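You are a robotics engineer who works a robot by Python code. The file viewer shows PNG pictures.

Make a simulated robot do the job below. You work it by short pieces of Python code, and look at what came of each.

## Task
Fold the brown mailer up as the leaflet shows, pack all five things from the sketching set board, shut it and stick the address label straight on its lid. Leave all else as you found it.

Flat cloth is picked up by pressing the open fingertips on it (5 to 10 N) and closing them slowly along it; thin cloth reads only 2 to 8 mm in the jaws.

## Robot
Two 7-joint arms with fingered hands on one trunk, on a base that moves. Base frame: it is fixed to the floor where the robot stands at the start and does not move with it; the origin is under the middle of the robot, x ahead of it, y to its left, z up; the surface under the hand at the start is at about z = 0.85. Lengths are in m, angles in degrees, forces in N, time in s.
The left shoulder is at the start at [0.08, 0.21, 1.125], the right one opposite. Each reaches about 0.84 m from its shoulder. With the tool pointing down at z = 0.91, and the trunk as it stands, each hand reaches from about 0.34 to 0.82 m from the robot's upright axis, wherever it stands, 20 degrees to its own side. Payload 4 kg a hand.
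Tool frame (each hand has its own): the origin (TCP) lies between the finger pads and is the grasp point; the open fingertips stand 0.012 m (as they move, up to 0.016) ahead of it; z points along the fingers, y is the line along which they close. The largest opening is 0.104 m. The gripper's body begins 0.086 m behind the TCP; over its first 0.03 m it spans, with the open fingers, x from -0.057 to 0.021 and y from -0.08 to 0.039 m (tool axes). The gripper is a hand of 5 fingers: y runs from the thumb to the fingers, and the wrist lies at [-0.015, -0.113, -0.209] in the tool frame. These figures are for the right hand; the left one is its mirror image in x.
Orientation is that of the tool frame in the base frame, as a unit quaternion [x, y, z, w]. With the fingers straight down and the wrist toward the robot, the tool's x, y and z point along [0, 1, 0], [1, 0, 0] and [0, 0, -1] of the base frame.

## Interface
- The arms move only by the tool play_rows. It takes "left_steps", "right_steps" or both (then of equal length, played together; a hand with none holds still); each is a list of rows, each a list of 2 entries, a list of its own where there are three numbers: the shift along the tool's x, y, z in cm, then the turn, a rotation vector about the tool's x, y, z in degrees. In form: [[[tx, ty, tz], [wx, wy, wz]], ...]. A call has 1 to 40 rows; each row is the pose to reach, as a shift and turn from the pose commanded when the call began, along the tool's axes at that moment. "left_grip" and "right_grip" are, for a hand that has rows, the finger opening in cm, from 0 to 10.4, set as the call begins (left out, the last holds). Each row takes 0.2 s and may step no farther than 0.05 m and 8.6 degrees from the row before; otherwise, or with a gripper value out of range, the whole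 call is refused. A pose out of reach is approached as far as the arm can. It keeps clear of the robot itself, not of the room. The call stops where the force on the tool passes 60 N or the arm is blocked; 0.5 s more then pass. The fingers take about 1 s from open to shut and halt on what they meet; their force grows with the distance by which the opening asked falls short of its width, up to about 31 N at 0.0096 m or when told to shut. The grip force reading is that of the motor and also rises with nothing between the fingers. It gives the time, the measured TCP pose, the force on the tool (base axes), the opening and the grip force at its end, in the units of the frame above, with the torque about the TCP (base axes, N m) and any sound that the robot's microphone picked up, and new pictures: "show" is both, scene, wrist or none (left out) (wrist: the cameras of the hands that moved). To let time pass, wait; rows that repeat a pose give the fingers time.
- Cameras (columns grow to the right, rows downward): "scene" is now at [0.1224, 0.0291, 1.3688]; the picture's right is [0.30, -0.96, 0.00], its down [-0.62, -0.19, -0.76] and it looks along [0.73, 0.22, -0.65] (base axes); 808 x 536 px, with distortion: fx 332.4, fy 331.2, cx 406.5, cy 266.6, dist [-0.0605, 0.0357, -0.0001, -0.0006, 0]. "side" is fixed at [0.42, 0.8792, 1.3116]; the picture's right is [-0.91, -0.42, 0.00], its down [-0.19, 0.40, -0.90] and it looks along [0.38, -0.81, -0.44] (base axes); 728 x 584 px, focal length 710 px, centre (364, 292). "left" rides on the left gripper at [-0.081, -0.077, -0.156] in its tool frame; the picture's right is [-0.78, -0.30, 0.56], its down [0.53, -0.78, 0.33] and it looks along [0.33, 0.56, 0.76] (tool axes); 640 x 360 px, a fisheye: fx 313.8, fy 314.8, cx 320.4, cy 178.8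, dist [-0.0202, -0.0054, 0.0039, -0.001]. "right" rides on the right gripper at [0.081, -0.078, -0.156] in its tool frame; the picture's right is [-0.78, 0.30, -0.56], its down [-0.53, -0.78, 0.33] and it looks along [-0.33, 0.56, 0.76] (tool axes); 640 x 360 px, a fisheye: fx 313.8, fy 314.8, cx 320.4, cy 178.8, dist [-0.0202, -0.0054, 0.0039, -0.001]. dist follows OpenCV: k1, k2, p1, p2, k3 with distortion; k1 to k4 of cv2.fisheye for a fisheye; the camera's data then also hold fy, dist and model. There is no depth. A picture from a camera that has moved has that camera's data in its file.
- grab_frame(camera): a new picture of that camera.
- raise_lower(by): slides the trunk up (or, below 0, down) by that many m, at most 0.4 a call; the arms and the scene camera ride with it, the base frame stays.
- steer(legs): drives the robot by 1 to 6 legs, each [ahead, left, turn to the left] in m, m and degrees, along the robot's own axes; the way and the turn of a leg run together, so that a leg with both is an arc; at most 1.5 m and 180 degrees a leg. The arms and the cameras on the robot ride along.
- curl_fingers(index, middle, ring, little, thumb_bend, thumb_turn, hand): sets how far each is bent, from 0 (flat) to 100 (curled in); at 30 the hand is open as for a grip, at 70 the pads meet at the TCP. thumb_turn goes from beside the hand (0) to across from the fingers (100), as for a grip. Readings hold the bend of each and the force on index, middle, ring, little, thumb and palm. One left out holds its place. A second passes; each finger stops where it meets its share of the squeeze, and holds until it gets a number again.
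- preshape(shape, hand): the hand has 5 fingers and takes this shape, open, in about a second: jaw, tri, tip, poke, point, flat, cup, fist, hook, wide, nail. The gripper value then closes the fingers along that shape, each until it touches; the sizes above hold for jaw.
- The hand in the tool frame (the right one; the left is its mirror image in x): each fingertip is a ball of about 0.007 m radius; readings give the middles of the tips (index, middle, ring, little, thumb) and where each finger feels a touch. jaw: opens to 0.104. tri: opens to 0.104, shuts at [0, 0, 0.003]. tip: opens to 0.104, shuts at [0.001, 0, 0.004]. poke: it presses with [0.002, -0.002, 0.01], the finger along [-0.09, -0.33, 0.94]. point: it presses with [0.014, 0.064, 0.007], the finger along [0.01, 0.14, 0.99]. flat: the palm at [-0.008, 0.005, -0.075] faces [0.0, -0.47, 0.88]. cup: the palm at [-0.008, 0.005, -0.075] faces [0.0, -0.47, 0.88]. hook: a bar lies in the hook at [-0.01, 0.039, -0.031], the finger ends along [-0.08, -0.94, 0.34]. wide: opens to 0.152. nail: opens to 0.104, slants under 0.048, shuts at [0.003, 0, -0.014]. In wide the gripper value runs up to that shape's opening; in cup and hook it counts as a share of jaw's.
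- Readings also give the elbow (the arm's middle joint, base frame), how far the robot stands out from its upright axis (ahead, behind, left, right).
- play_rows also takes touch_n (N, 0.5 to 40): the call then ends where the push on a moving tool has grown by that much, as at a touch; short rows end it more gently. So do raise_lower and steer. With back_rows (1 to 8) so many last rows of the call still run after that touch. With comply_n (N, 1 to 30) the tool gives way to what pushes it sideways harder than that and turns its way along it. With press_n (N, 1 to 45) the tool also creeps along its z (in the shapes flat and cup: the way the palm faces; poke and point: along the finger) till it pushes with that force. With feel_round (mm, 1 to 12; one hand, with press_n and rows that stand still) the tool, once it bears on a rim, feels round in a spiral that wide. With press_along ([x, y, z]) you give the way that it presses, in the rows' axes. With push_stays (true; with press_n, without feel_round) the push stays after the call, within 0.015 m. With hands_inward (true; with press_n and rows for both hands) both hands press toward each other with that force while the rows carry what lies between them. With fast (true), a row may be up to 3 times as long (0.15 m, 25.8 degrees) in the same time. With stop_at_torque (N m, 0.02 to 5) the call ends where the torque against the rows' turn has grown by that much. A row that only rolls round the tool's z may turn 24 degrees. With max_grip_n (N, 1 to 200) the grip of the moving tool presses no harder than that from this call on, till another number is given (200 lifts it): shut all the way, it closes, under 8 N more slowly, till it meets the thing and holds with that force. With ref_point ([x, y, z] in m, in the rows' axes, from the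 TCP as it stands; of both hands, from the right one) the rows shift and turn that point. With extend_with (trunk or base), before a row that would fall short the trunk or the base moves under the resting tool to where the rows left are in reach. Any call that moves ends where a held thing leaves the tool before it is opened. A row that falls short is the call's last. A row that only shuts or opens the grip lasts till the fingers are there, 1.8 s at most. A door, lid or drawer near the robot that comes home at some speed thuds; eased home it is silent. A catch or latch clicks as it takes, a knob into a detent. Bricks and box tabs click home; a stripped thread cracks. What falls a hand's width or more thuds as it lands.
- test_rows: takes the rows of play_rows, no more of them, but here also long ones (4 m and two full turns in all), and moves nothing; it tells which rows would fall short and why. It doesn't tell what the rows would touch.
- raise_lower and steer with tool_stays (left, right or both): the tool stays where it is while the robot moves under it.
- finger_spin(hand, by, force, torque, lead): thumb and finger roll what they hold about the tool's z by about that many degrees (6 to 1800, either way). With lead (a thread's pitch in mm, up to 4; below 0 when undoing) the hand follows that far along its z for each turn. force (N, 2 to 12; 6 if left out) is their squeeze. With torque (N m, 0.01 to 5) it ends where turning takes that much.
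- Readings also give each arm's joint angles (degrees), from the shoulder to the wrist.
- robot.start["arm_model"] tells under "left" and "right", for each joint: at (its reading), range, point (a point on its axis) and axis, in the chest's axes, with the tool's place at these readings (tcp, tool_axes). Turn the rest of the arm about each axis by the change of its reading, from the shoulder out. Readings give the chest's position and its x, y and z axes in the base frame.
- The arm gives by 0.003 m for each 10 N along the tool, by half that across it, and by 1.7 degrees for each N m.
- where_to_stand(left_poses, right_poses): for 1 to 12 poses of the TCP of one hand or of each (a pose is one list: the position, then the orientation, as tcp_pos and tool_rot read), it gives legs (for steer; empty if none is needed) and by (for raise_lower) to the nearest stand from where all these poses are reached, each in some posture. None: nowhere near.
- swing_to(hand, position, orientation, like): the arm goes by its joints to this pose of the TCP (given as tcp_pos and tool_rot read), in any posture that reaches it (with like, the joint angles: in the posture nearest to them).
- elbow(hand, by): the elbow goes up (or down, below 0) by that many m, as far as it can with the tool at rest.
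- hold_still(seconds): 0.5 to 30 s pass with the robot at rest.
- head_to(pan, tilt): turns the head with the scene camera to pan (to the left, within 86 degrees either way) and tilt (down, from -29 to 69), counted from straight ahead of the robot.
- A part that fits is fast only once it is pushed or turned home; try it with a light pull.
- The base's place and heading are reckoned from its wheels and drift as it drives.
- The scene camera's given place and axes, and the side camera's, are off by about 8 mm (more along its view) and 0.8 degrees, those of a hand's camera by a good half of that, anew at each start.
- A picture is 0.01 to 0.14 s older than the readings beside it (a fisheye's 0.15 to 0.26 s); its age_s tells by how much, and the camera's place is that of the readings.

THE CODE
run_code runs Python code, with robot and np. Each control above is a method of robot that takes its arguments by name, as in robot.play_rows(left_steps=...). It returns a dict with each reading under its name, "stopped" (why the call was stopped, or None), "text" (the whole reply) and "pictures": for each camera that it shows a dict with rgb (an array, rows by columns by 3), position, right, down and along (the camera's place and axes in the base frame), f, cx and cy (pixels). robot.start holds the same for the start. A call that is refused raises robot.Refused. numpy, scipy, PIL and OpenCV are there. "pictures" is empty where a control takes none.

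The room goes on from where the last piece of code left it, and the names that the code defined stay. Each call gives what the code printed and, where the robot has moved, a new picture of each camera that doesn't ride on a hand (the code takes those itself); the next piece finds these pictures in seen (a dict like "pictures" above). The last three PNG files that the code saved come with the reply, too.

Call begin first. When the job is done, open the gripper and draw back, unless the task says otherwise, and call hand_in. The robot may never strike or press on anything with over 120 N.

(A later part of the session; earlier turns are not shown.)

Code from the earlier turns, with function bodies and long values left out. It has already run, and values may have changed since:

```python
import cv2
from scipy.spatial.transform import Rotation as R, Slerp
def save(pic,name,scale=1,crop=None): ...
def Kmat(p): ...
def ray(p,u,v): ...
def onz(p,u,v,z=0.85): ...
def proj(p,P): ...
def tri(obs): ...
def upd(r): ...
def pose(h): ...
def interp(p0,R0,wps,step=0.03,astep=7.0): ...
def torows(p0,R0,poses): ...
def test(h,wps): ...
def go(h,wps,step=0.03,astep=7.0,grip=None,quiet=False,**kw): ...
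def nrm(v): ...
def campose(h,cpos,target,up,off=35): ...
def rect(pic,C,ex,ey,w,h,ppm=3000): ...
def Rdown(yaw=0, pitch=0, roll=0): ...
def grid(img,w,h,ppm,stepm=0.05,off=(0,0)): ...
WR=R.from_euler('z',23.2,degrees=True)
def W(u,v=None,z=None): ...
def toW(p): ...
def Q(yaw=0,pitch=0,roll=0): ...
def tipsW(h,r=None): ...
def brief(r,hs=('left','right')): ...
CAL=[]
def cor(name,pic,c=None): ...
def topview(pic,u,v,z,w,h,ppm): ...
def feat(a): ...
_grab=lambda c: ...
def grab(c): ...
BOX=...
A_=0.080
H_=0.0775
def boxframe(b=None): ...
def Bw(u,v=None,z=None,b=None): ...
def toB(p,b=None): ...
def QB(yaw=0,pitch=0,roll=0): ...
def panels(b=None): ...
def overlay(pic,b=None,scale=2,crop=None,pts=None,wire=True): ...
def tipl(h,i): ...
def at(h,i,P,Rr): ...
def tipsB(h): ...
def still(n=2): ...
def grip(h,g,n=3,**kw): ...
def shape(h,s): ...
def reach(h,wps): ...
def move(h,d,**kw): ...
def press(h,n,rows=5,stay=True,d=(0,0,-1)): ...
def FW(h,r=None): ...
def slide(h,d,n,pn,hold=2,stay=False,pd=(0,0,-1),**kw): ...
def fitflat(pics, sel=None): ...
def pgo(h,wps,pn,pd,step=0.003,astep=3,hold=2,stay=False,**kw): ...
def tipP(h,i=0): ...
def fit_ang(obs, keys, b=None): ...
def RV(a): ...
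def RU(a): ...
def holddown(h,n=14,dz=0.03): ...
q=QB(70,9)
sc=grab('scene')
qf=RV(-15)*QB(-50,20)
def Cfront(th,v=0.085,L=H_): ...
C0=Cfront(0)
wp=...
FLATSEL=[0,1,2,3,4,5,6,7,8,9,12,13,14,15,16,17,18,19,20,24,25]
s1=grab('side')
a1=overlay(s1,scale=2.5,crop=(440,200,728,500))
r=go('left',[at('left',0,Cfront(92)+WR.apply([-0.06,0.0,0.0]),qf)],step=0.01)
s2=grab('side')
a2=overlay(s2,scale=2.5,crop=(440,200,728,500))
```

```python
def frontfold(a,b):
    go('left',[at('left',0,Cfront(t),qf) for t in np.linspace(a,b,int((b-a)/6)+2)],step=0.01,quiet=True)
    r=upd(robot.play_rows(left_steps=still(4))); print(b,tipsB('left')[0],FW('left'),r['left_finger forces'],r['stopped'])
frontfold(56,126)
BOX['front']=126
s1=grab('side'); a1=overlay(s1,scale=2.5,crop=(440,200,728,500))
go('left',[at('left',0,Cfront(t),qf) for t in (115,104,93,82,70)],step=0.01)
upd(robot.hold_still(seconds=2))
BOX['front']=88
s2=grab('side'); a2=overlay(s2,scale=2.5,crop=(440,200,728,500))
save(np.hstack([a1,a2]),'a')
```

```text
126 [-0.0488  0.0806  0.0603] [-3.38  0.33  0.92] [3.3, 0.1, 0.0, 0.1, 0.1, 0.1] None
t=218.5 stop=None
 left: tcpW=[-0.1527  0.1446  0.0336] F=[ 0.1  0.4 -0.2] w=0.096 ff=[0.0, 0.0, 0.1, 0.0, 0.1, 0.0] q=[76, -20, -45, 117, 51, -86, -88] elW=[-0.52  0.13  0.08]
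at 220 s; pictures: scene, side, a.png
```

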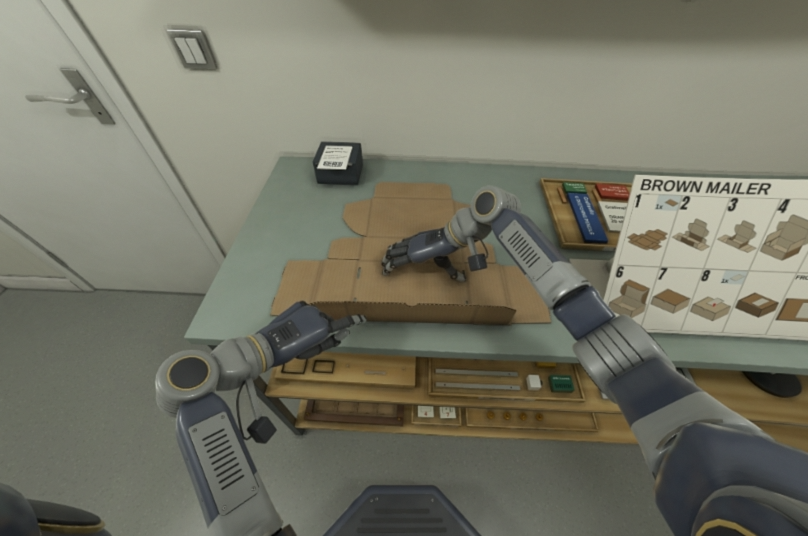

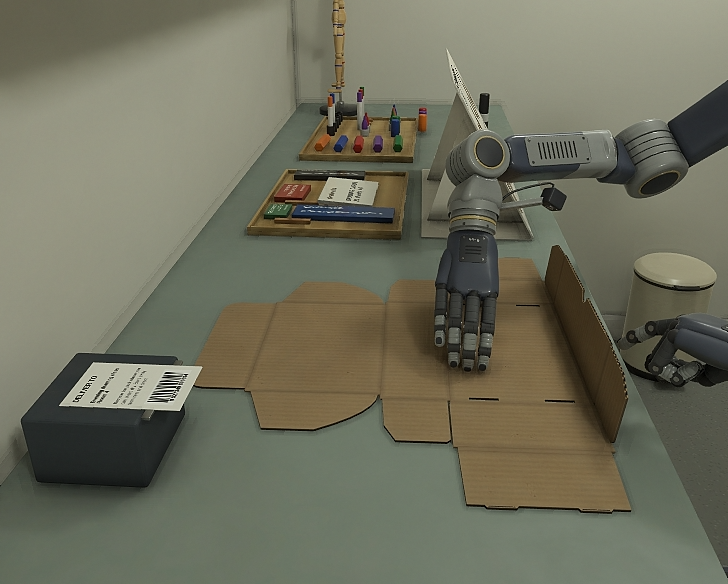

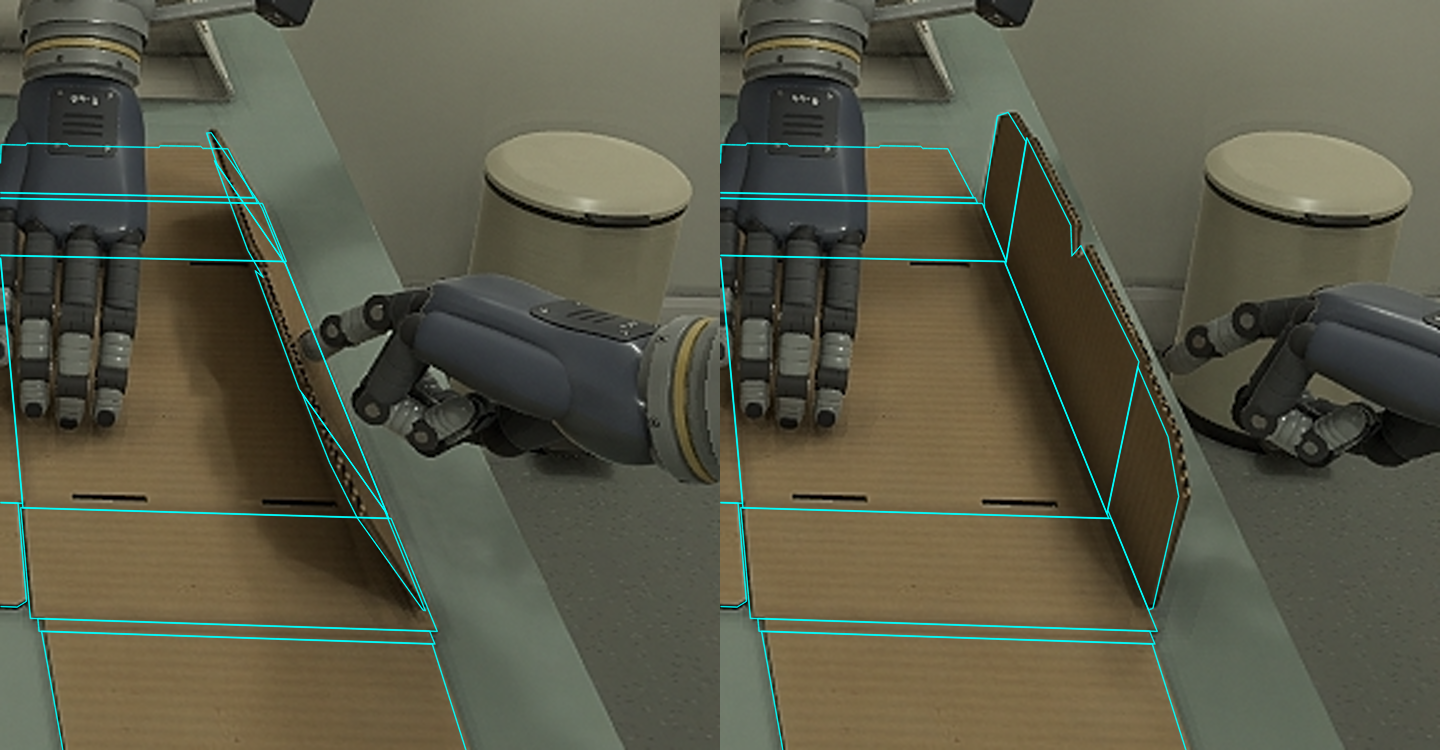

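```python
import time
frontfold(78,131)
go('left',[at('left',0,Cfront(t),qf) for t in (118,104,93,82,70)],step=0.012,quiet=True)
go('left',[at('left',0,Cfront(70)+WR.apply([-0.01,0.05,0.05]),qf),(W(-0.08,0.33,0.16),Q(-40,20))],step=0.04)
r=upd(robot.elbow(hand='left',by=0.1)); brief(r,('left',))
move('right',[0,0,0.10],quiet=True)
shape('right','jaw')
sd=grab('side'); sc=grab('scene')
BOX['front']=88
save(overlay(sd,scale=2.5,crop=(440,200,728,500)),'a')
save(sd,'b',4,(0,330,240,500)); save(cor('left',CAL[10][1]),'c',6,(290,20,430,140))
```

```text
131 [-0.0429  0.0833  0.061 ] [-2.03 -0.58  1.88] [3.0, 0.1, 0.0, 0.0, 0.0, 0.1] None
t=229.4 stop=None
 left: tcpW=[-0.0796  0.3306  0.1591] F=[-0.  -0.5 -0.7] w=0.0001 ff=[0.1, 0.0, 0.1, 0.0, 0.0, 0.1] q=[71, 41, -41, 100, 77, -88, -40] elW=[-0.43  0.41  0.12]
t=230.7 stop=None
 left: tcpW=[-0.0792  0.3304  0.159 ] F=[-0.2  0.5  0.4] w=0.0001 ff=[0.0, 0.1, 0.1, 0.0, 0.1, 0.1] q=[88, 64, -75, 100, 99, -61, -39] elW=[-0.49  0.5   0.22]
at 233 s; pictures: scene, side, a.png, b.png, c.png
```

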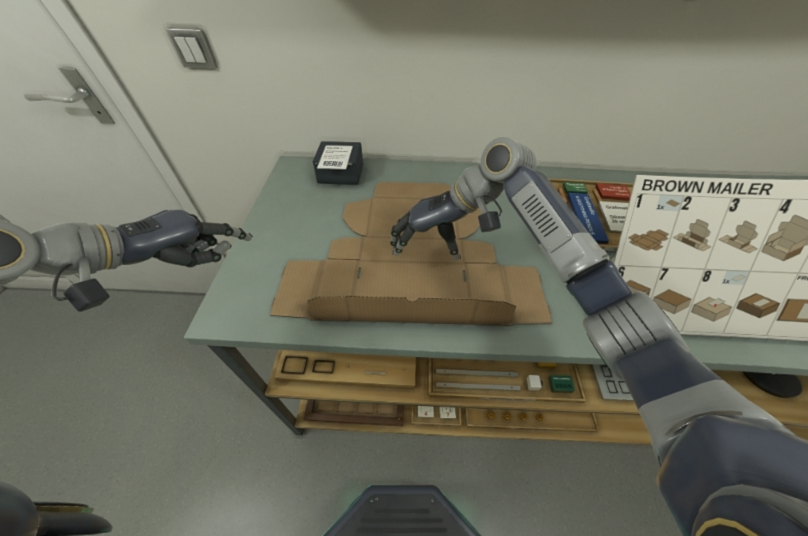

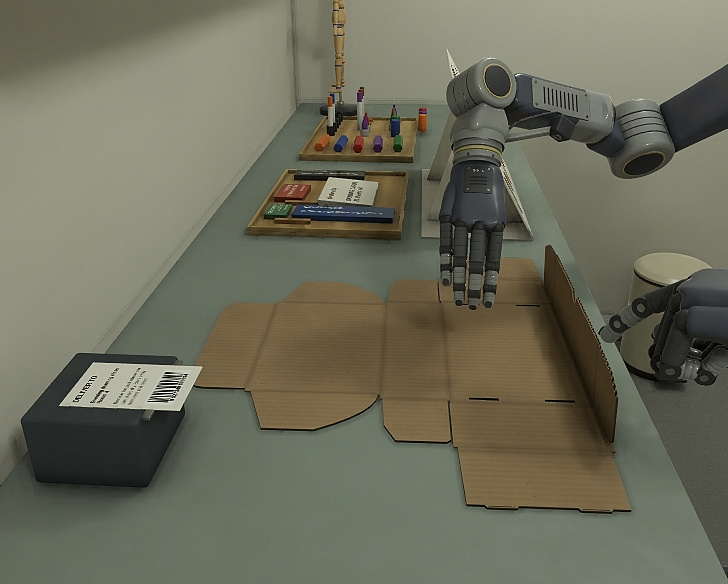

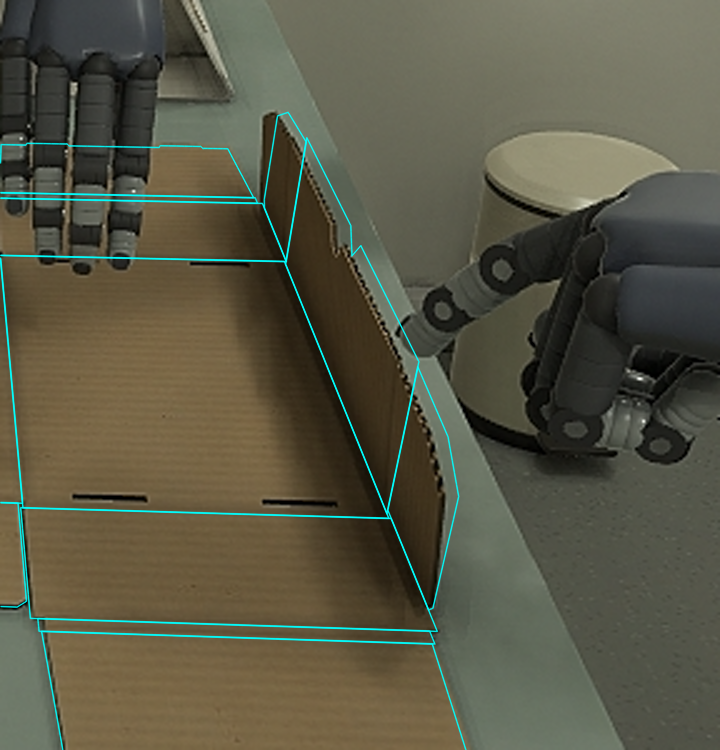

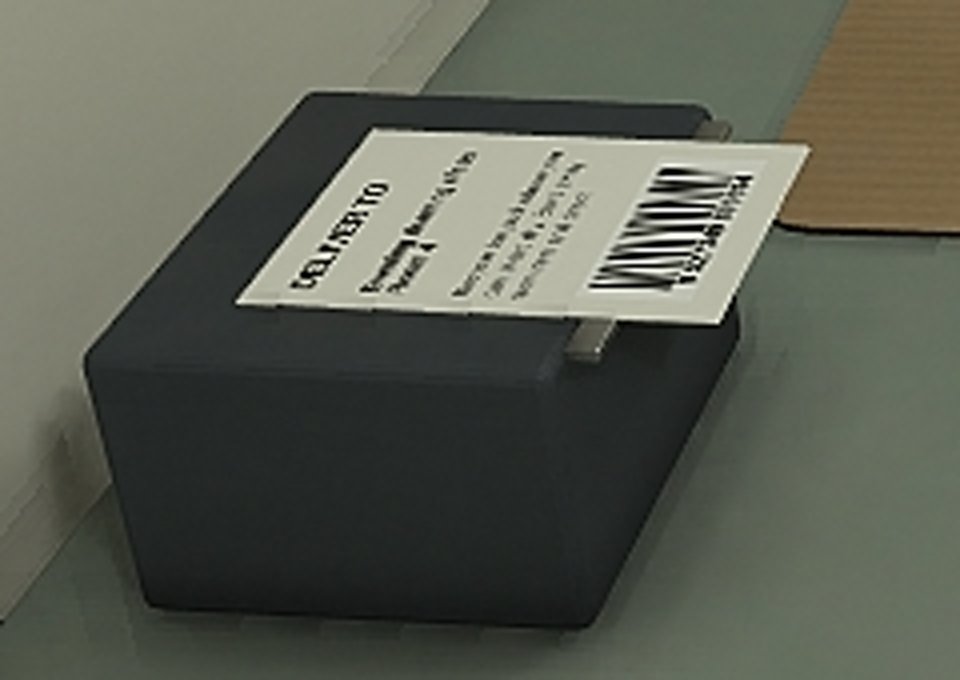

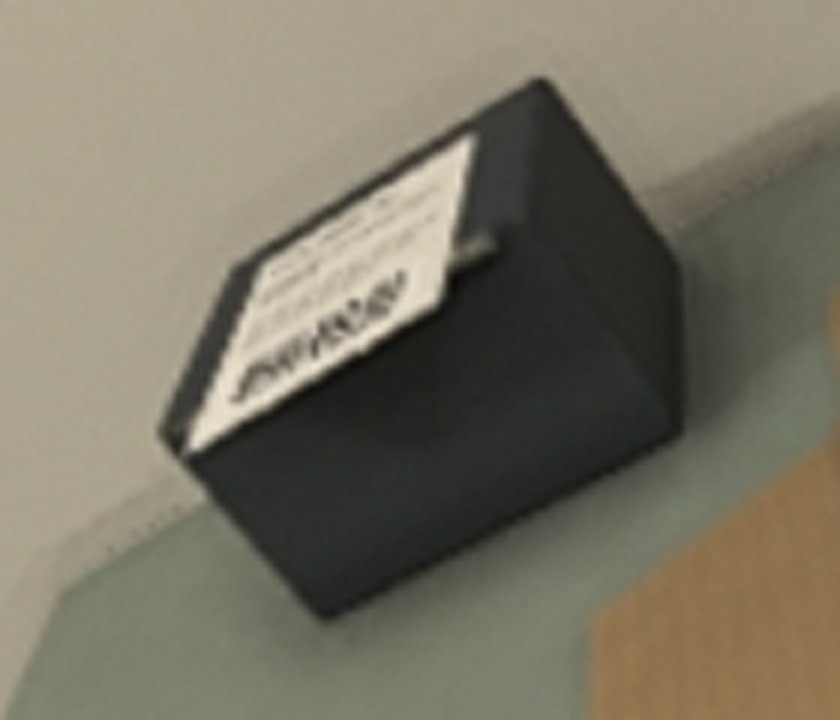

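```python
BOX['front']=95
lc=cor('left',CAL[10][1])
def cp(x,y,s,x0,y0): return (x+0.5)/s-0.5+x0,(y+0.5)/s-0.5+y0
LAB={}
for nme,a,b in (('FL',(722,323),(187,455)),('FR',(810,146),(441,303)),('BR',(372,128),(474,132)),('BL',(235,302),(258,260))):
    X,e=tri([(sd,*cp(*a,4,0,330)),(lc,*cp(*b,6,290,20))]); LAB[nme]=toW(X); print(nme,toW(X),np.round(e,4))
print('disp base',toW(onz(lc,*cp(326,620,6,290,20))),toW(onz(lc,*cp(685,432,6,290,20))),toW(onz(sd,*cp(147,607,4,0,330))))
def wallpt(name,r,t):
    panels(); o,M=panels.FR[name]; return o+M@np.array([r,t,0])
grip('right',5.0)
Pg=wallpt('front',0.055,0.075); q=QB(0,0)
go('right',[(Pg+[0,0,0.09],q)],step=0.04); go('right',[(Pg,q)],step=0.015)
r=grip('right',0,n=6,max_grip_n=20); brief(r,('right',)); print(tipsB('right'))
fitflat([grab('side'),grab('scene')],FLATSEL)
save(overlay(grab('side'),scale=2.5,crop=(440,200,728,500)),'a')
```

```text
FL [0.3215 0.2408 0.0755] [0.0002 0.0002]
FR [0.3178 0.1651 0.0753] [0.0003 0.0003]
BR [0.4316 0.1587 0.0765] [0.0001 0.0001]
BL [0.4359 0.2355 0.0777] [0.001 0.001]
disp base [0.3621 0.2603 0.    ] [0.3551 0.1438 0.    ] [0.4651 0.2516 0.    ]
t=238.3 stop=None
 right: tcpW=[-0.0974  0.0768  0.1477] F=[-0.1  0.2 -0.6] w=0.0501 ff=[0.0, 0.0, 0.1, 0.1, 0.0, 0.0] q=[-6, 58, -55, 96, 15, -111, 64] elW=[-0.23 -0.18  0.19]
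t=240.7 stop=None
 right: tcpW=[-0.0942  0.0759  0.0561] F=[ 0.4 -0.4  0.4] w=0.0501 ff=[0.0, 0.1, 0.0, 0.0, 0.1, 0.0] q=[-2, 47, -63, 93, 8, -99, 66] elW=[-0.27 -0.2   0.14]
t=244.1 stop=None
 right: tcpW=[-0.0942  0.0759  0.0564] F=[-0.1 -0.4 -0.1] w=0.0 ff=[9.5, 5.1, 1.9, 0.8, 17.1, 0.0] q=[-2, 47, -63, 93, 8, -99, 66] elW=[-0.27 -0.2   0.14]
[[-0.0684  0.0793  0.0524]
 [-0.069   0.0629  0.0506]
 [-0.0705  0.0467  0.0555]
 [-0.0699  0.0313  0.0678]
 [-0.0819  0.0752  0.0521]]
fit 13 pts [-0.0253 -0.0063 -6.0091] med mm 0.5581812772979498
at 244 s; pictures: scene, side, a.png
```

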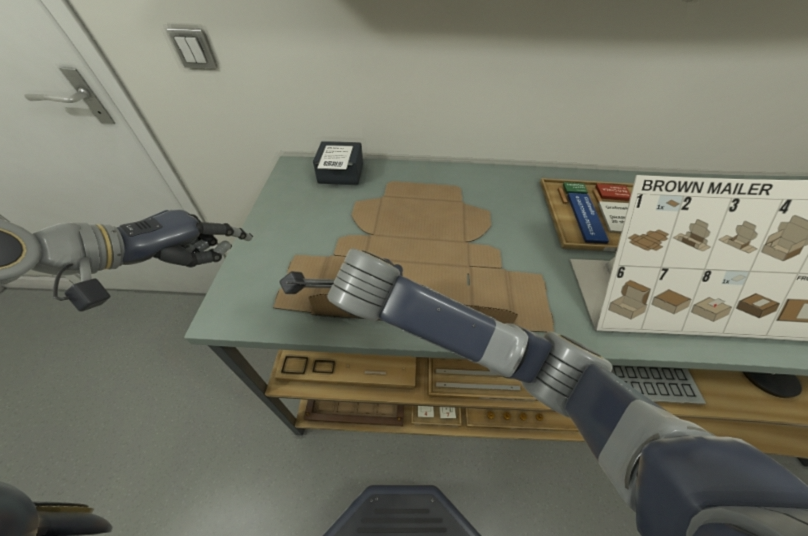

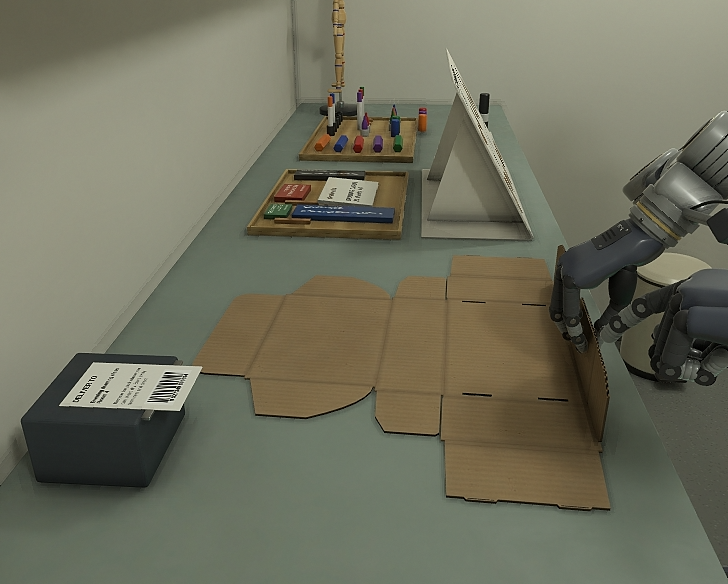

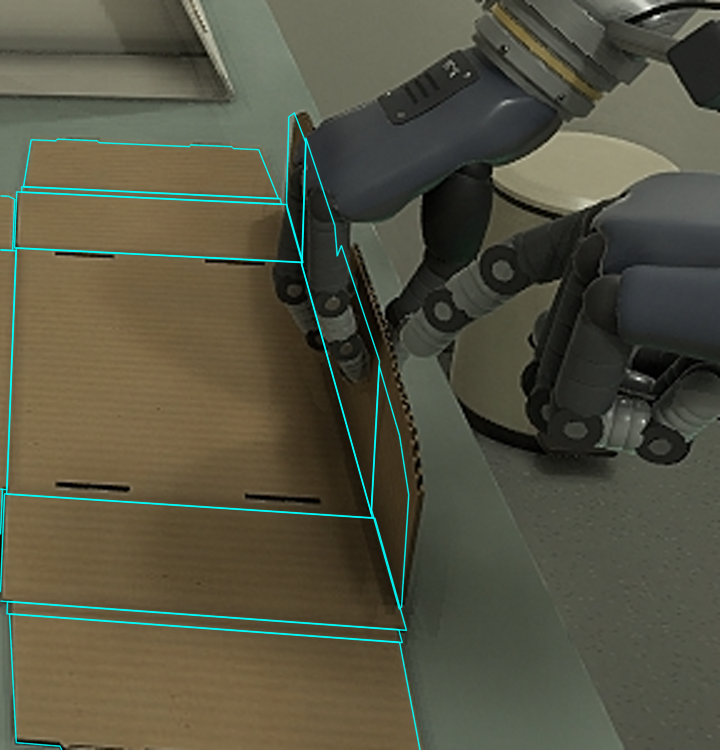

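```python
def carry(h,targets,step=0.012,astep=4,dz=0,**kw):
    p,q=pose(h); o0=W(BOX['u'],BOX['v'],0); y0=BOX['yaw']; wps=[]; prev=np.array([BOX['u'],BOX['v'],y0])
    for tg in targets:
        tg=np.array(tg,float); n=max(1,int(abs(tg[2]-prev[2])/8))
        for k in range(1,n+1):
            u,v,y=prev+(tg-prev)*k/n; Rz=R.from_euler('z',y-y0,degrees=True)
            wps.append((W(u,v,dz)+Rz.apply(p-o0),Rz*q))
        prev=tg
    if not reach(h,wps): return None
    r=go(h,wps,step=step,astep=astep,**kw); BOX['u'],BOX['v'],BOX['yaw']=prev; return r
BOX['front']=92
go('left',[(W(-0.05,0.42,0.2),Q(-40,20))],step=0.04,quiet=True)
carry('right',[(-0.055,-0.03,0),(-0.055,-0.03,40)])
fitflat([grab('side'),grab('scene')],FLATSEL)
save(overlay(grab('side'),scale=2,crop=(0,200,728,584)),'a')
```

```text
t=249.9 stop=None
 right: tcpW=[-0.1644 -0.023   0.0561] F=[-0.9  0.1 -1. ] w=0.0 ff=[13.4, 4.7, 0.0, 0.0, 18.1, 0.1] q=[46, 38, -81, 118, 35, -81, 11] elW=[-0.37 -0.34  0.12]
Traceback (most recent call last):
  File "code33", line 15, in <module>
    fitflat([grab('side'),grab('scene')],FLATSEL)
    ~~~~~~~^^^^^^^^^^^^^^^^^^^^^^^^^^^^^^^^^^^^^^
  File "code19", line 20, in fitflat
    so=least_squares(f,[BOX['u'],BOX['v'],np.radians(BOX['yaw'])],loss='cauchy',x_scale=0.01)
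  File "code19", line 19, in <lambda>
    f=lambda x:((A@np.array([[np.cos(x[2]),np.sin(x[2])],[-np.sin(x[2]),np.cos(x[2])]])+x[:2]-Bp)/0.001).ravel()
                 ~^~~~~~~~~~~~~~~~~~~~~~~~~~~~~~~~~~~~~~~~~~~~~~~~~~~~~~~~~~~~~~~~~~~~~
ValueError: matmul: Input operand 1 has a mismatch in its core dimension 0, with gufunc signature (n?,k),(k,m?)->(n?,m?) (size 2 is different from 0)
at 250 s; pictures: scene, side
```

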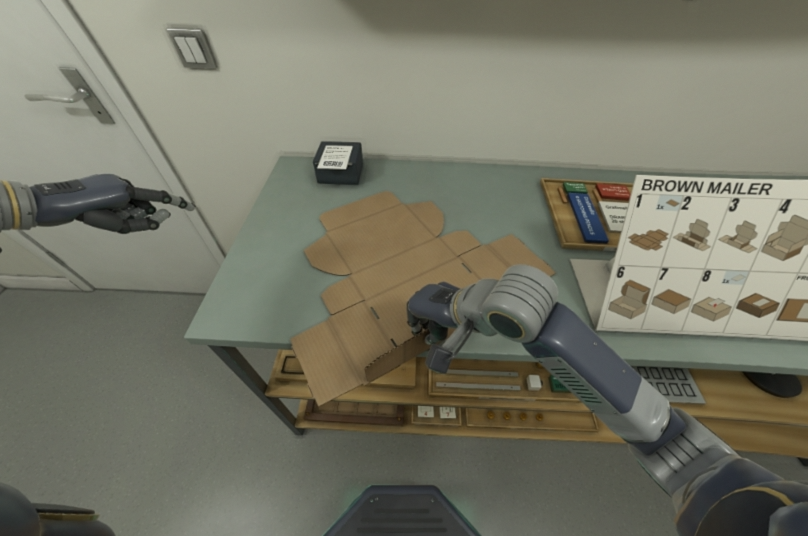

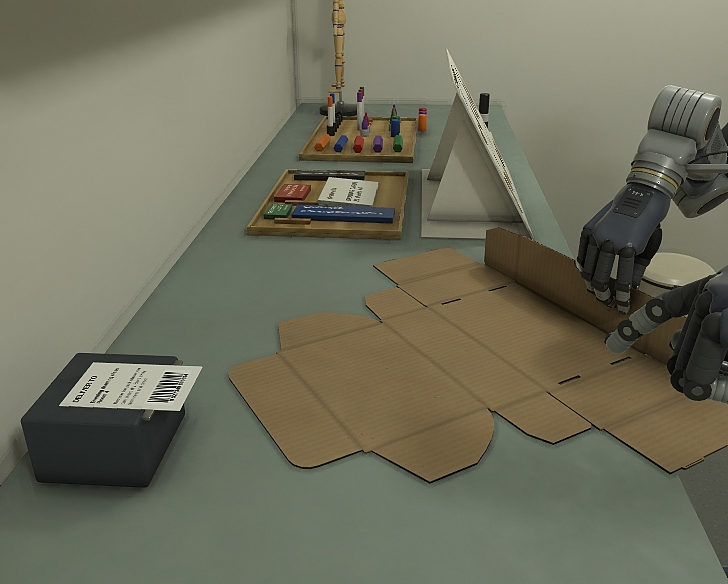

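```python
def scoreimg(pic):
    a=cv2.GaussianBlur(pic['rgb'].astype(np.float32),(0,0),0.6); Rr,G,Bb=a[...,0],a[...,1],a[...,2]
    c=(Rr-G)/(Rr+G+8)
    s=np.interp(c,[-0.035,-0.015,0.03,0.07],[-1,-0.3,-0.3,1]).astype(np.float32)
    dark=(a.max(2)<55)&(c<0.05); s[dark]=0
    return s
def dense(P,n=3): return np.concatenate([np.linspace(P[i],P[(i+1)%len(P)],n+1)[:-1] for i in range(len(P))])
def silmask(pic,b,ss=2):
    PP=panels(b); H,Wd=pic['rgb'].shape[:2]; m=np.zeros((H*ss,Wd*ss),np.uint8)
    nd=4 if pic.get('model')=='fisheye' else 1
    D=[dense(P,nd) for P in PP.values()]; allp=np.concatenate(D); uv=(proj(pic,allp)+0.5)*ss-0.5; dep=(allp-pic['position'])@pic['along']; k=0
    for d in D:
        if dep[k:k+len(d)].min()>0.02: cv2.fillPoly(m,[np.round(uv[k:k+len(d)]*16).astype(np.int32)],255,cv2.LINE_8,4)
        k+=len(d)
    return m
def fitsil(pics,keys,b=None,s0=1.0,quiet=False):
    b=BOX if b is None else b
    SI=[cv2.resize(scoreimg(p),None,fx=2,fy=2,interpolation=cv2.INTER_LINEAR) for p in pics]
    def sc_(bb): return sum(cv2.sumElems(cv2.bitwise_and(s,s,mask=silmask(p,bb)))[0] for s,p in zip(SI,pics))
    unit={k:(0.004 if k in('u','v','z') else (1.5 if k in('yaw','roll','pitch') else 3)) for k in keys}
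    best=sc_(b); st=2*s0
    while st>0.1:
        imp=False
        for k in keys:
            for sg in (1,-1):
                moved=False
                while True:
                    bb=dict(b); bb[k]+=sg*st*unit[k]; s=sc_(bb)
                    if s>best+0.5: best=s; b.update(bb); imp=moved=True
                    else: break
                if moved: break
        if not imp: st/=2
    if not quiet: print('sil',{k:round(float(b[k]),4 if k in 'uvz' else 1) for k in keys})
def look(keys=None,crop1=(150,130,650,430),crop2=(100,60,728,584),s0=1.0,cams=('side','scene'),show=True):
    global sd,sc
    sd=grab('side'); sc=grab('scene')
    if keys: fitsil([{'side':sd,'scene':sc}[c] for c in cams],keys,s0=s0)
    if show:
        save(overlay(sc,scale=3,crop=crop1),'a'); save(overlay(sd,scale=2,crop=crop2),'b')
t0=time.time(); BOX['yaw']=28; BOX['u']=-0.05; BOX['v']=-0.015
look(['u','v','yaw','front']); print(time.time()-t0)
fitflat([sd,sc],FLATSEL)
```

```text
sil {'u': -0.0605, 'v': -0.0475, 'yaw': 30.2, 'front': 89.4}
32.81754446029663
fit 37 pts [-0.059  -0.0478 30.2817] med mm 0.3354827672088362
at 250 s; pictures: a.png, b.png
```

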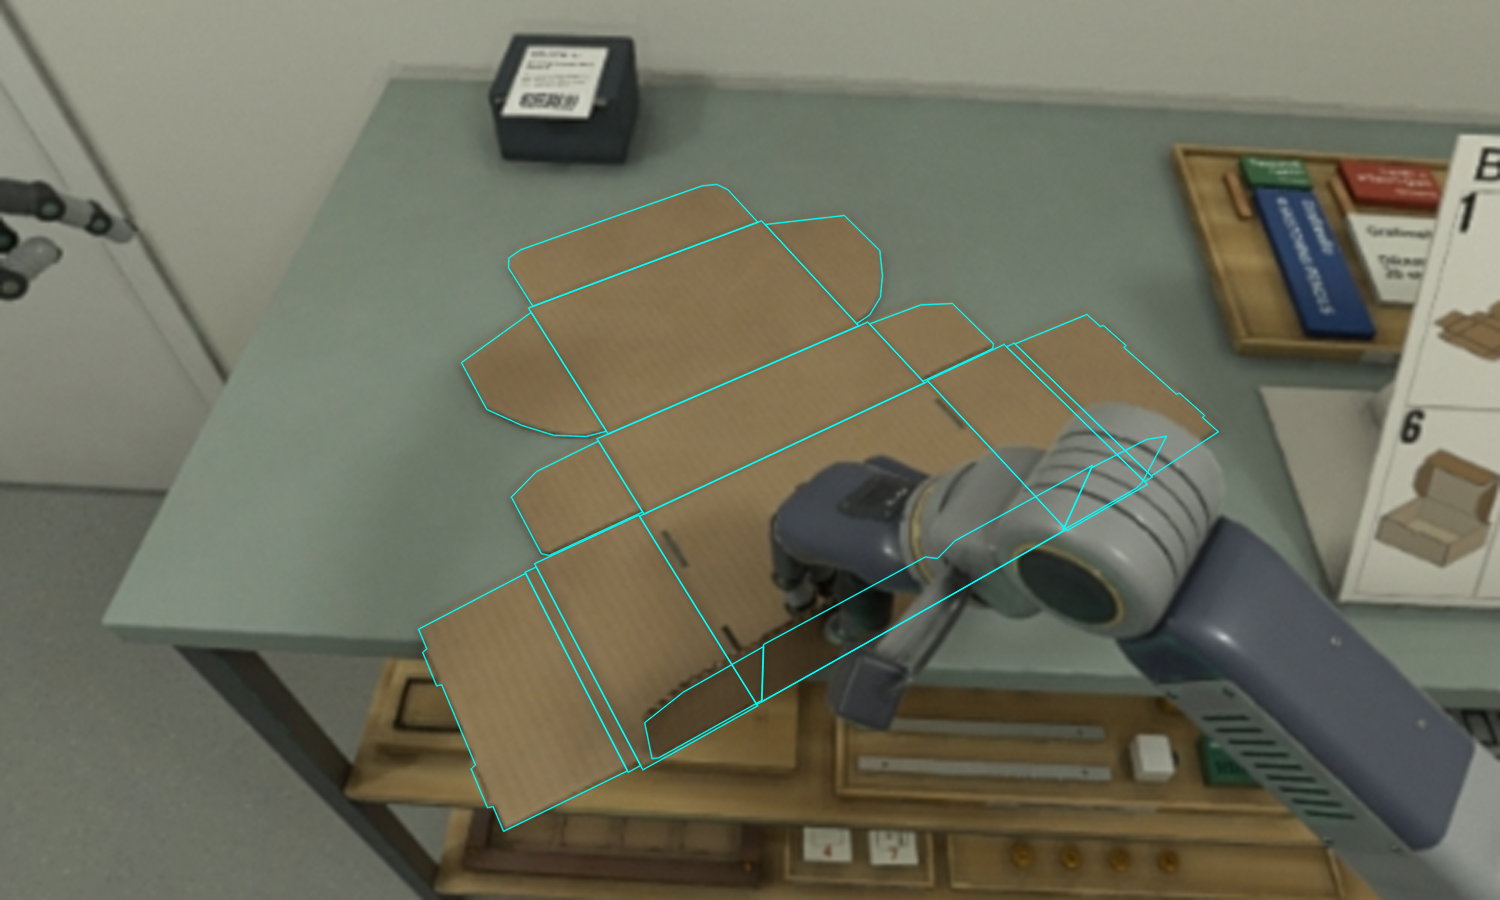

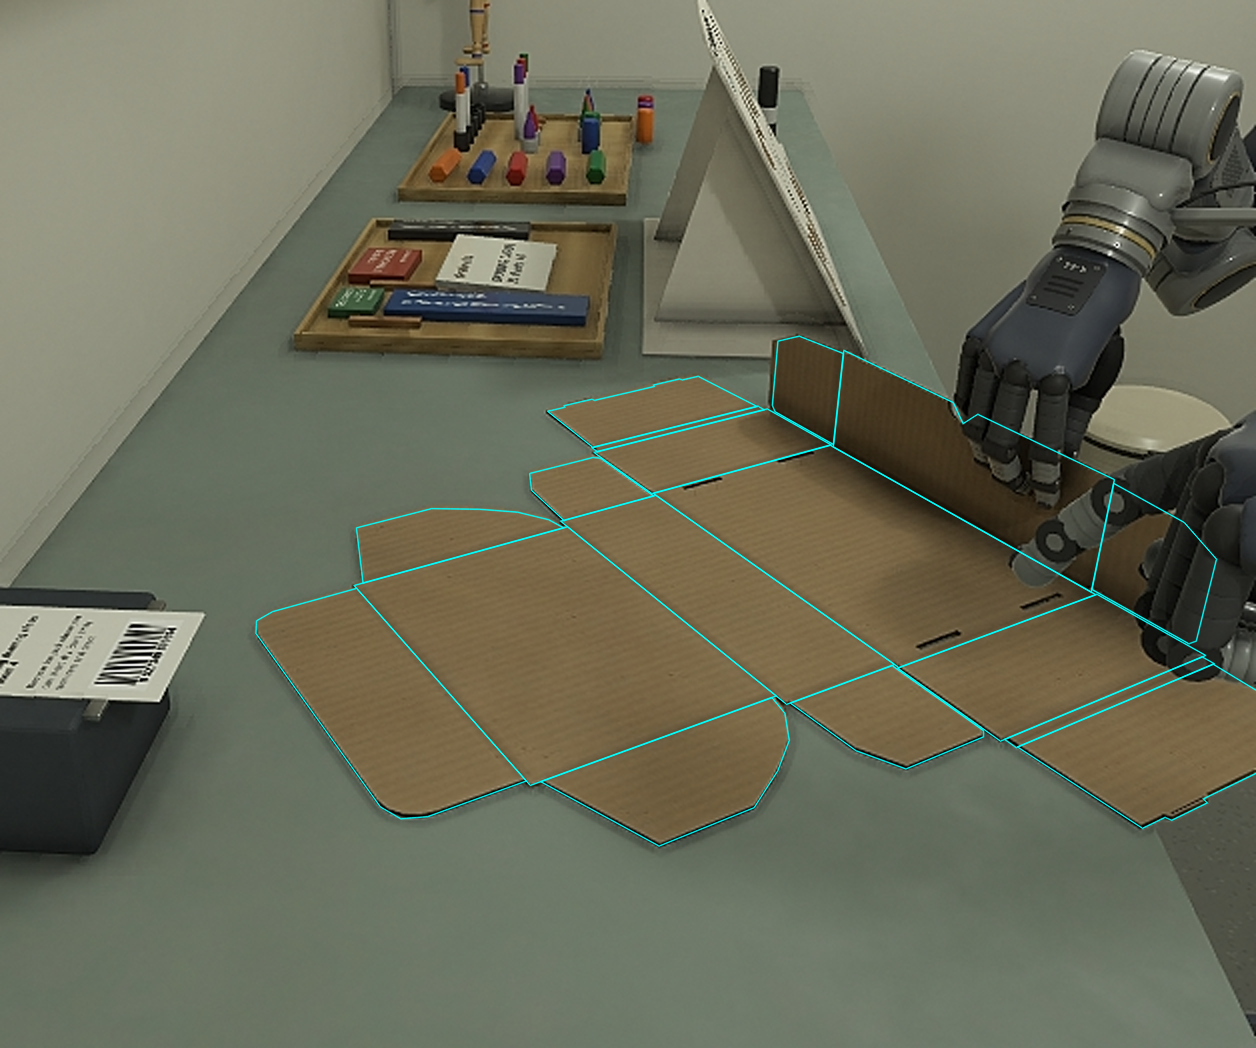

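```python
carry('right',[(-0.05,-0.025,41)])
fitflat([grab('side'),grab('scene')],FLATSEL)
def tilt_about(h,Pa,Pb,ang,step=0.008):
    p,q=pose(h); ax=nrm(Pb-Pa); wps=[]
    for k in range(1,4):
        Rr=R.from_rotvec(ax*np.radians(ang)*k/3); wps.append((Pa+Rr.apply(p-Pa),Rr*q))
    return go(h,wps,step=step)
PV=(Bw(0.07,-0.288,-0.0015),Bw(0.38,-0.1,-0.0015))
PIN0=pose('right'); BOXflat=dict(BOX)
tilt_about('right',*PV,9)
look(None)
```

```text
t=250.9 stop=None
 right: tcpW=[-0.1573 -0.0196  0.0557] F=[-0.7 -0.1 -0.4] w=0.0 ff=[14.2, 4.4, 0.2, 0.0, 19.0, 0.1] q=[44, 41, -79, 114, 46, -78, 0] elW=[-0.36 -0.34  0.13]
fit 34 pts [-0.0504 -0.0245 41.7164] med mm 0.3715724127387049
t=253.1 stop=None
 right: tcpW=[-0.1437 -0.0231  0.1152] F=[-0.3  1.1 -0.7] w=0.0 ff=[9.9, 4.3, 2.6, 0.3, 17.2, 0.1] q=[37, 53, -65, 108, 64, -86, 3] elW=[-0.31 -0.34  0.17]
at 253 s; pictures: scene, side, a.png, b.png
```

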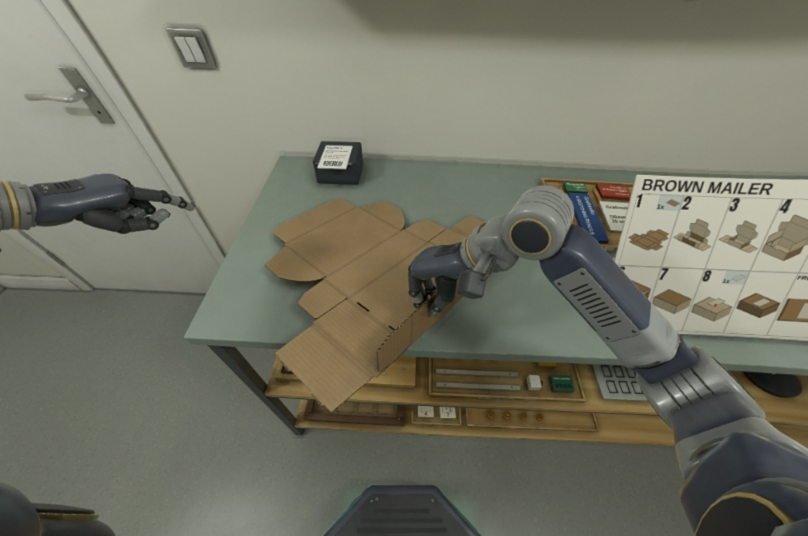

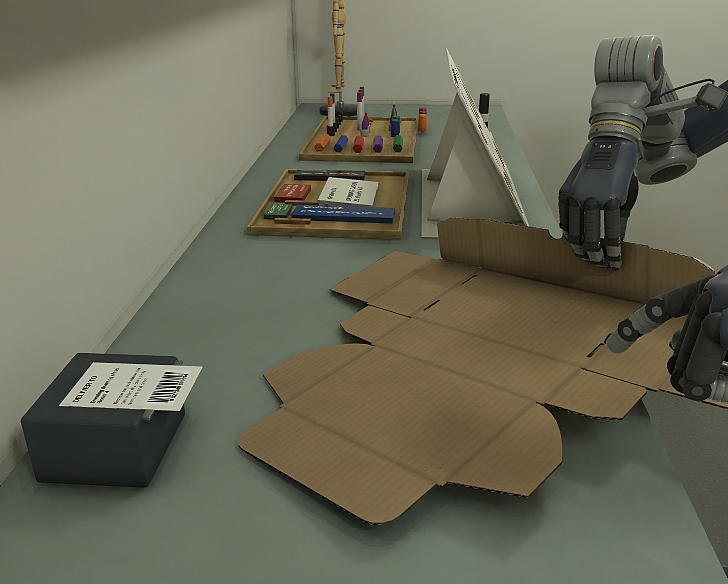

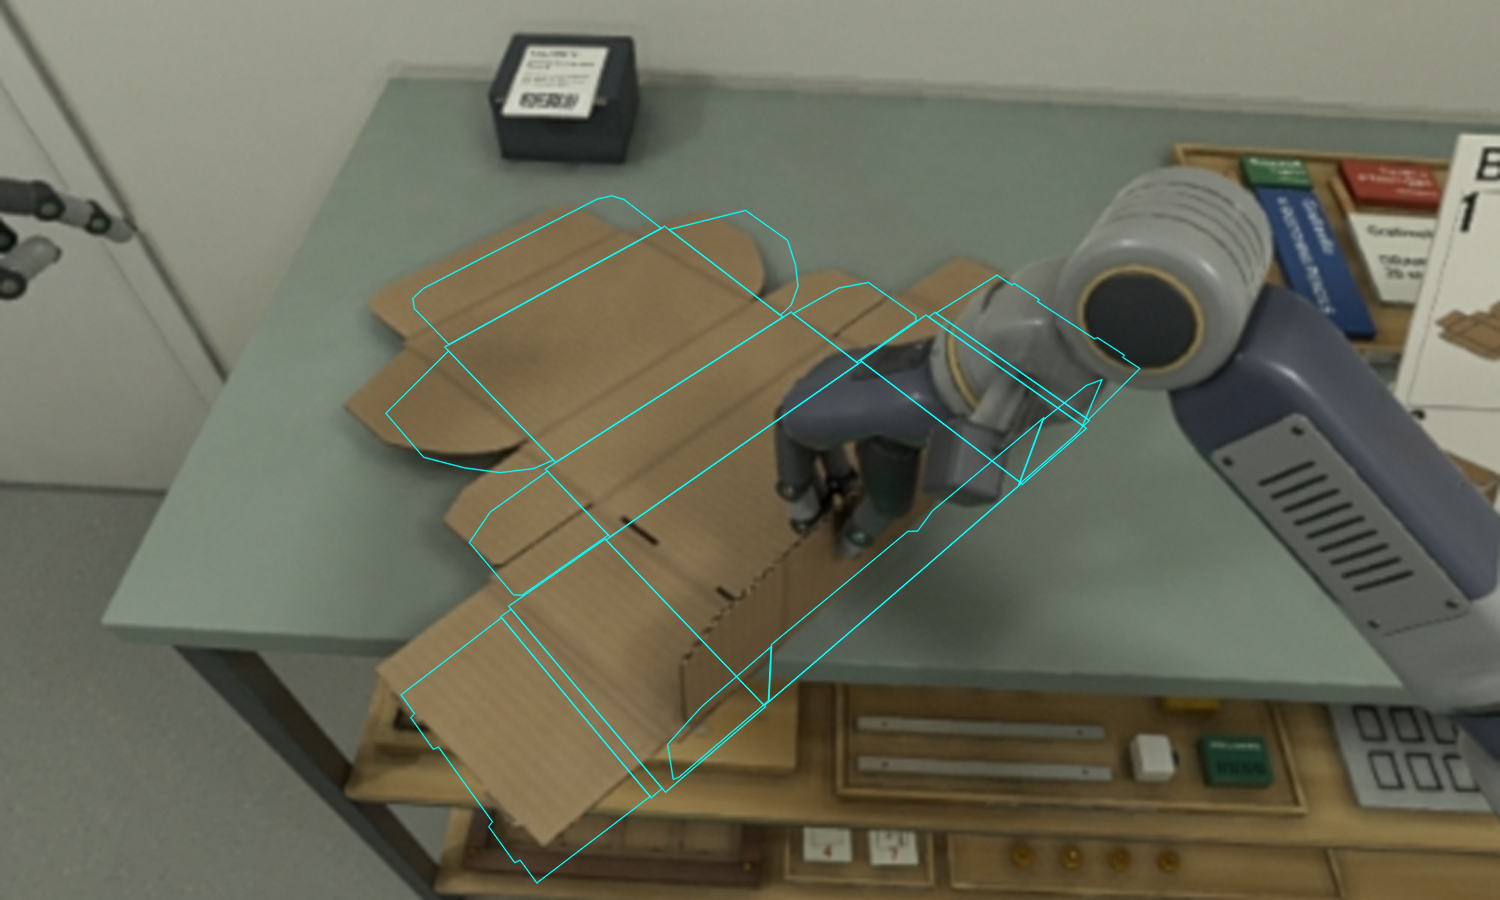

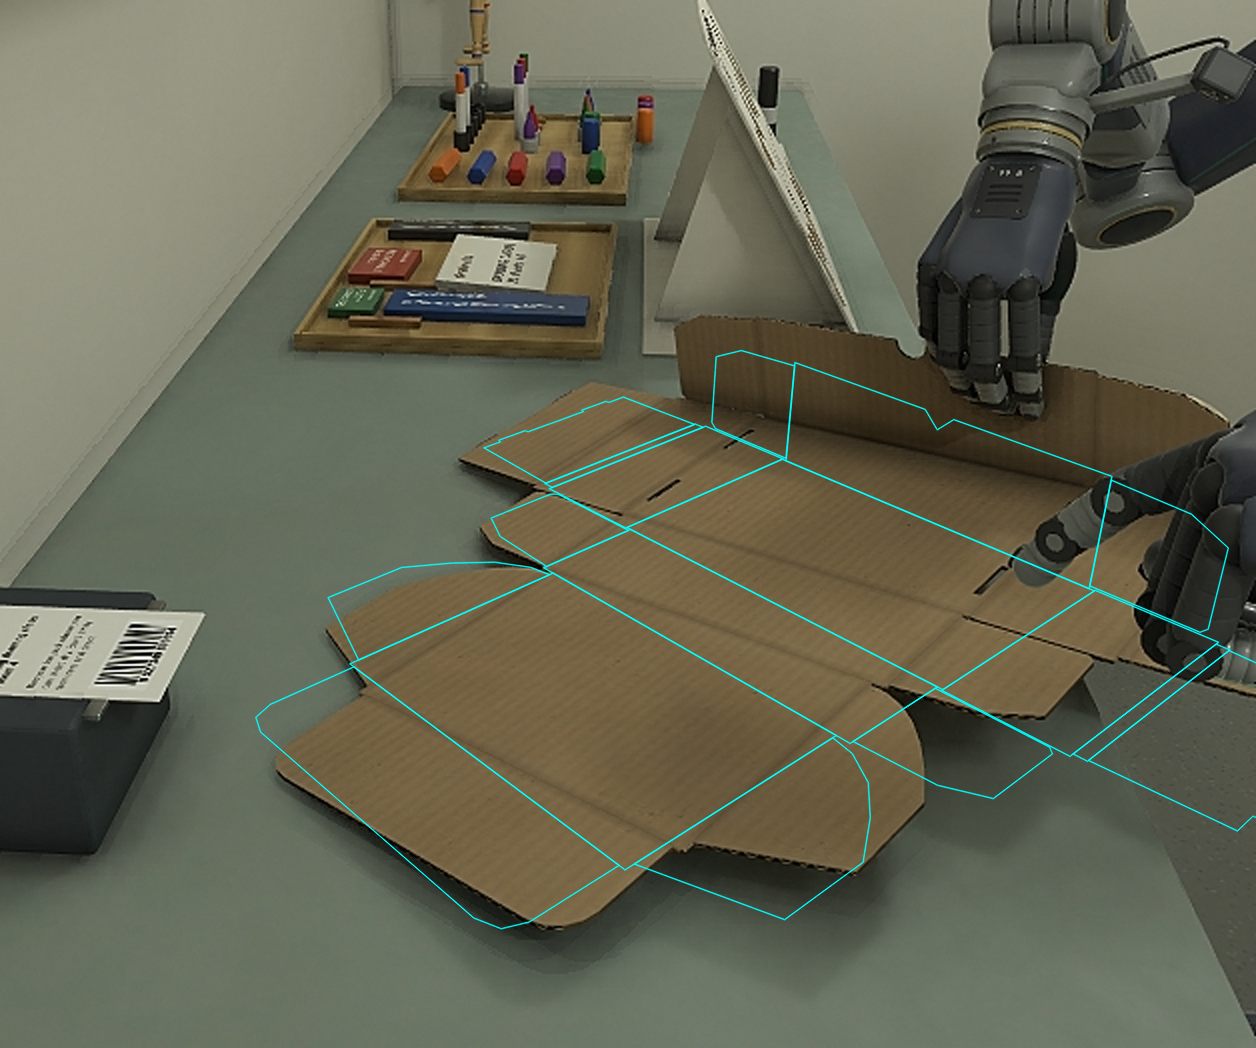

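```python
def proj(p,P):
    P=np.atleast_2d(np.array(P,float))-p['position']
    X,Y,Z=P@p['right'],P@p['down'],P@p['along']
    if p.get('model')=='fisheye':
        r=np.hypot(X,Y)+1e-12; th=np.arctan2(r,Z); k=p['dist']; t2=th*th
        d=th*(1+t2*(k[0]+t2*(k[1]+t2*(k[2]+t2*k[3]))))/r; x,y=X*d,Y*d
    else:
        x,y=X/Z,Y/Z
        if 'dist' in p:
            k1,k2,p1,p2,k3=p['dist']; r2=x*x+y*y; c=1+r2*(k1+r2*(k2+r2*k3))
            x,y=x*c+2*p1*x*y+p2*(r2+2*x*x), y*c+p1*(r2+2*y*y)+2*p2*x*y
    return np.stack([x*p['f']+p['cx'],y*p.get('fy',p['f'])+p['cy']],1)
def fitsil(pics,keys,b=None,s0=1.0,quiet=False):
    b=BOX if b is None else b; ss=2; SI=[]; OF=[]
    allp=np.concatenate(list(panels(b).values()))
    for p in pics:
        uv=proj(p,allp); H,Wd=p['rgb'].shape[:2]
        x0,y0=np.clip(uv.min(0)-45,0,[Wd-2,H-2]).astype(int); x1,y1=np.clip(uv.max(0)+45,[x0+2,y0+2],[Wd,H]).astype(int)
        s=cv2.resize(scoreimg(p)[y0:y1,x0:x1],None,fx=ss,fy=ss,interpolation=cv2.INTER_LINEAR)
        SI.append(np.round(s*100+100).astype(np.uint8)); OF.append(np.array([x0,y0]))
    def sc_(bb):
        PP=list(panels(bb).values()); tot=0
        for s,p,of in zip(SI,pics,OF):
            D=[dense(P,3) for P in PP] if p.get('model')=='fisheye' else PP
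            ap=np.concatenate(D); uv=np.round(((proj(p,ap)-of+0.5)*ss-0.5)*16).astype(np.int32); dep=(ap-p['position'])@p['along']
            m=np.zeros(s.shape,np.uint8); k=0
            for d in D:
                if dep[k:k+len(d)].min()>0.0: cv2.fillPoly(m,[uv[k:k+len(d)]],255,cv2.LINE_8,4)
                k+=len(d)
            n=cv2.countNonZero(m); tot+=(cv2.mean(s,mask=m)[0]-100)*n/100
        return tot
    unit=np.array([(0.004 if k in('u','v','z') else (1.5 if k in('yaw','roll','pitch') else 3)) for k in keys])
    x=np.array([b[k] for k in keys],float); F=lambda x: sc_({**b,**dict(zip(keys,x))})
    best=F(x); st=2*s0
    while st>0.1:
        xs=x.copy()
        for i in range(len(keys)):
            for sg in (1,-1):
                moved=False
                while True:
                    y=x.copy(); y[i]+=sg*st*unit[i]; s=F(y)
                    if s>best+0.5: best=s; x=y; moved=True
                    else: break
                if moved: break
        d=x-xs
        if not d.any(): st/=2; continue
        while True:
            s=F(x+d)
            if s>best+0.5: best=s; x=x+d
            else: break
    b.update(zip(keys,x))
    if not quiet: print('sil',{k:round(float(b[k]),4 if k in 'uvz' else 1) for k in keys})
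t0=time.time()
BOX.update(z=0.04,roll=8,pitch=4,yaw=45,u=-0.047,v=-0.02)
look(['u','v','z','yaw','roll','pitch','back','lid','sL','sR','front']); print(time.time()-t0)
print('wall end',toW(wallpt('back',0.07,0.105)),'ear tip',toW(wallpt('eBL',0.074,0.06)),'dust',toW(wallpt('dL',0.052,0.04)))
```

```text
sil {'u': -0.045, 'v': -0.017, 'z': 0.042, 'yaw': 47.4, 'roll': 5.9, 'pitch': 4.4, 'back': 0.0, 'lid': 0.0, 'sL': -0.4, 'sR': 0.4, 'front': 79.2}
4.608081579208374
wall end [-0.0202  0.1644  0.0414] ear tip [-0.0924  0.2181  0.0514] dust [-0.0311  0.2393  0.0438]
at 253 s; pictures: a.png, b.png
```

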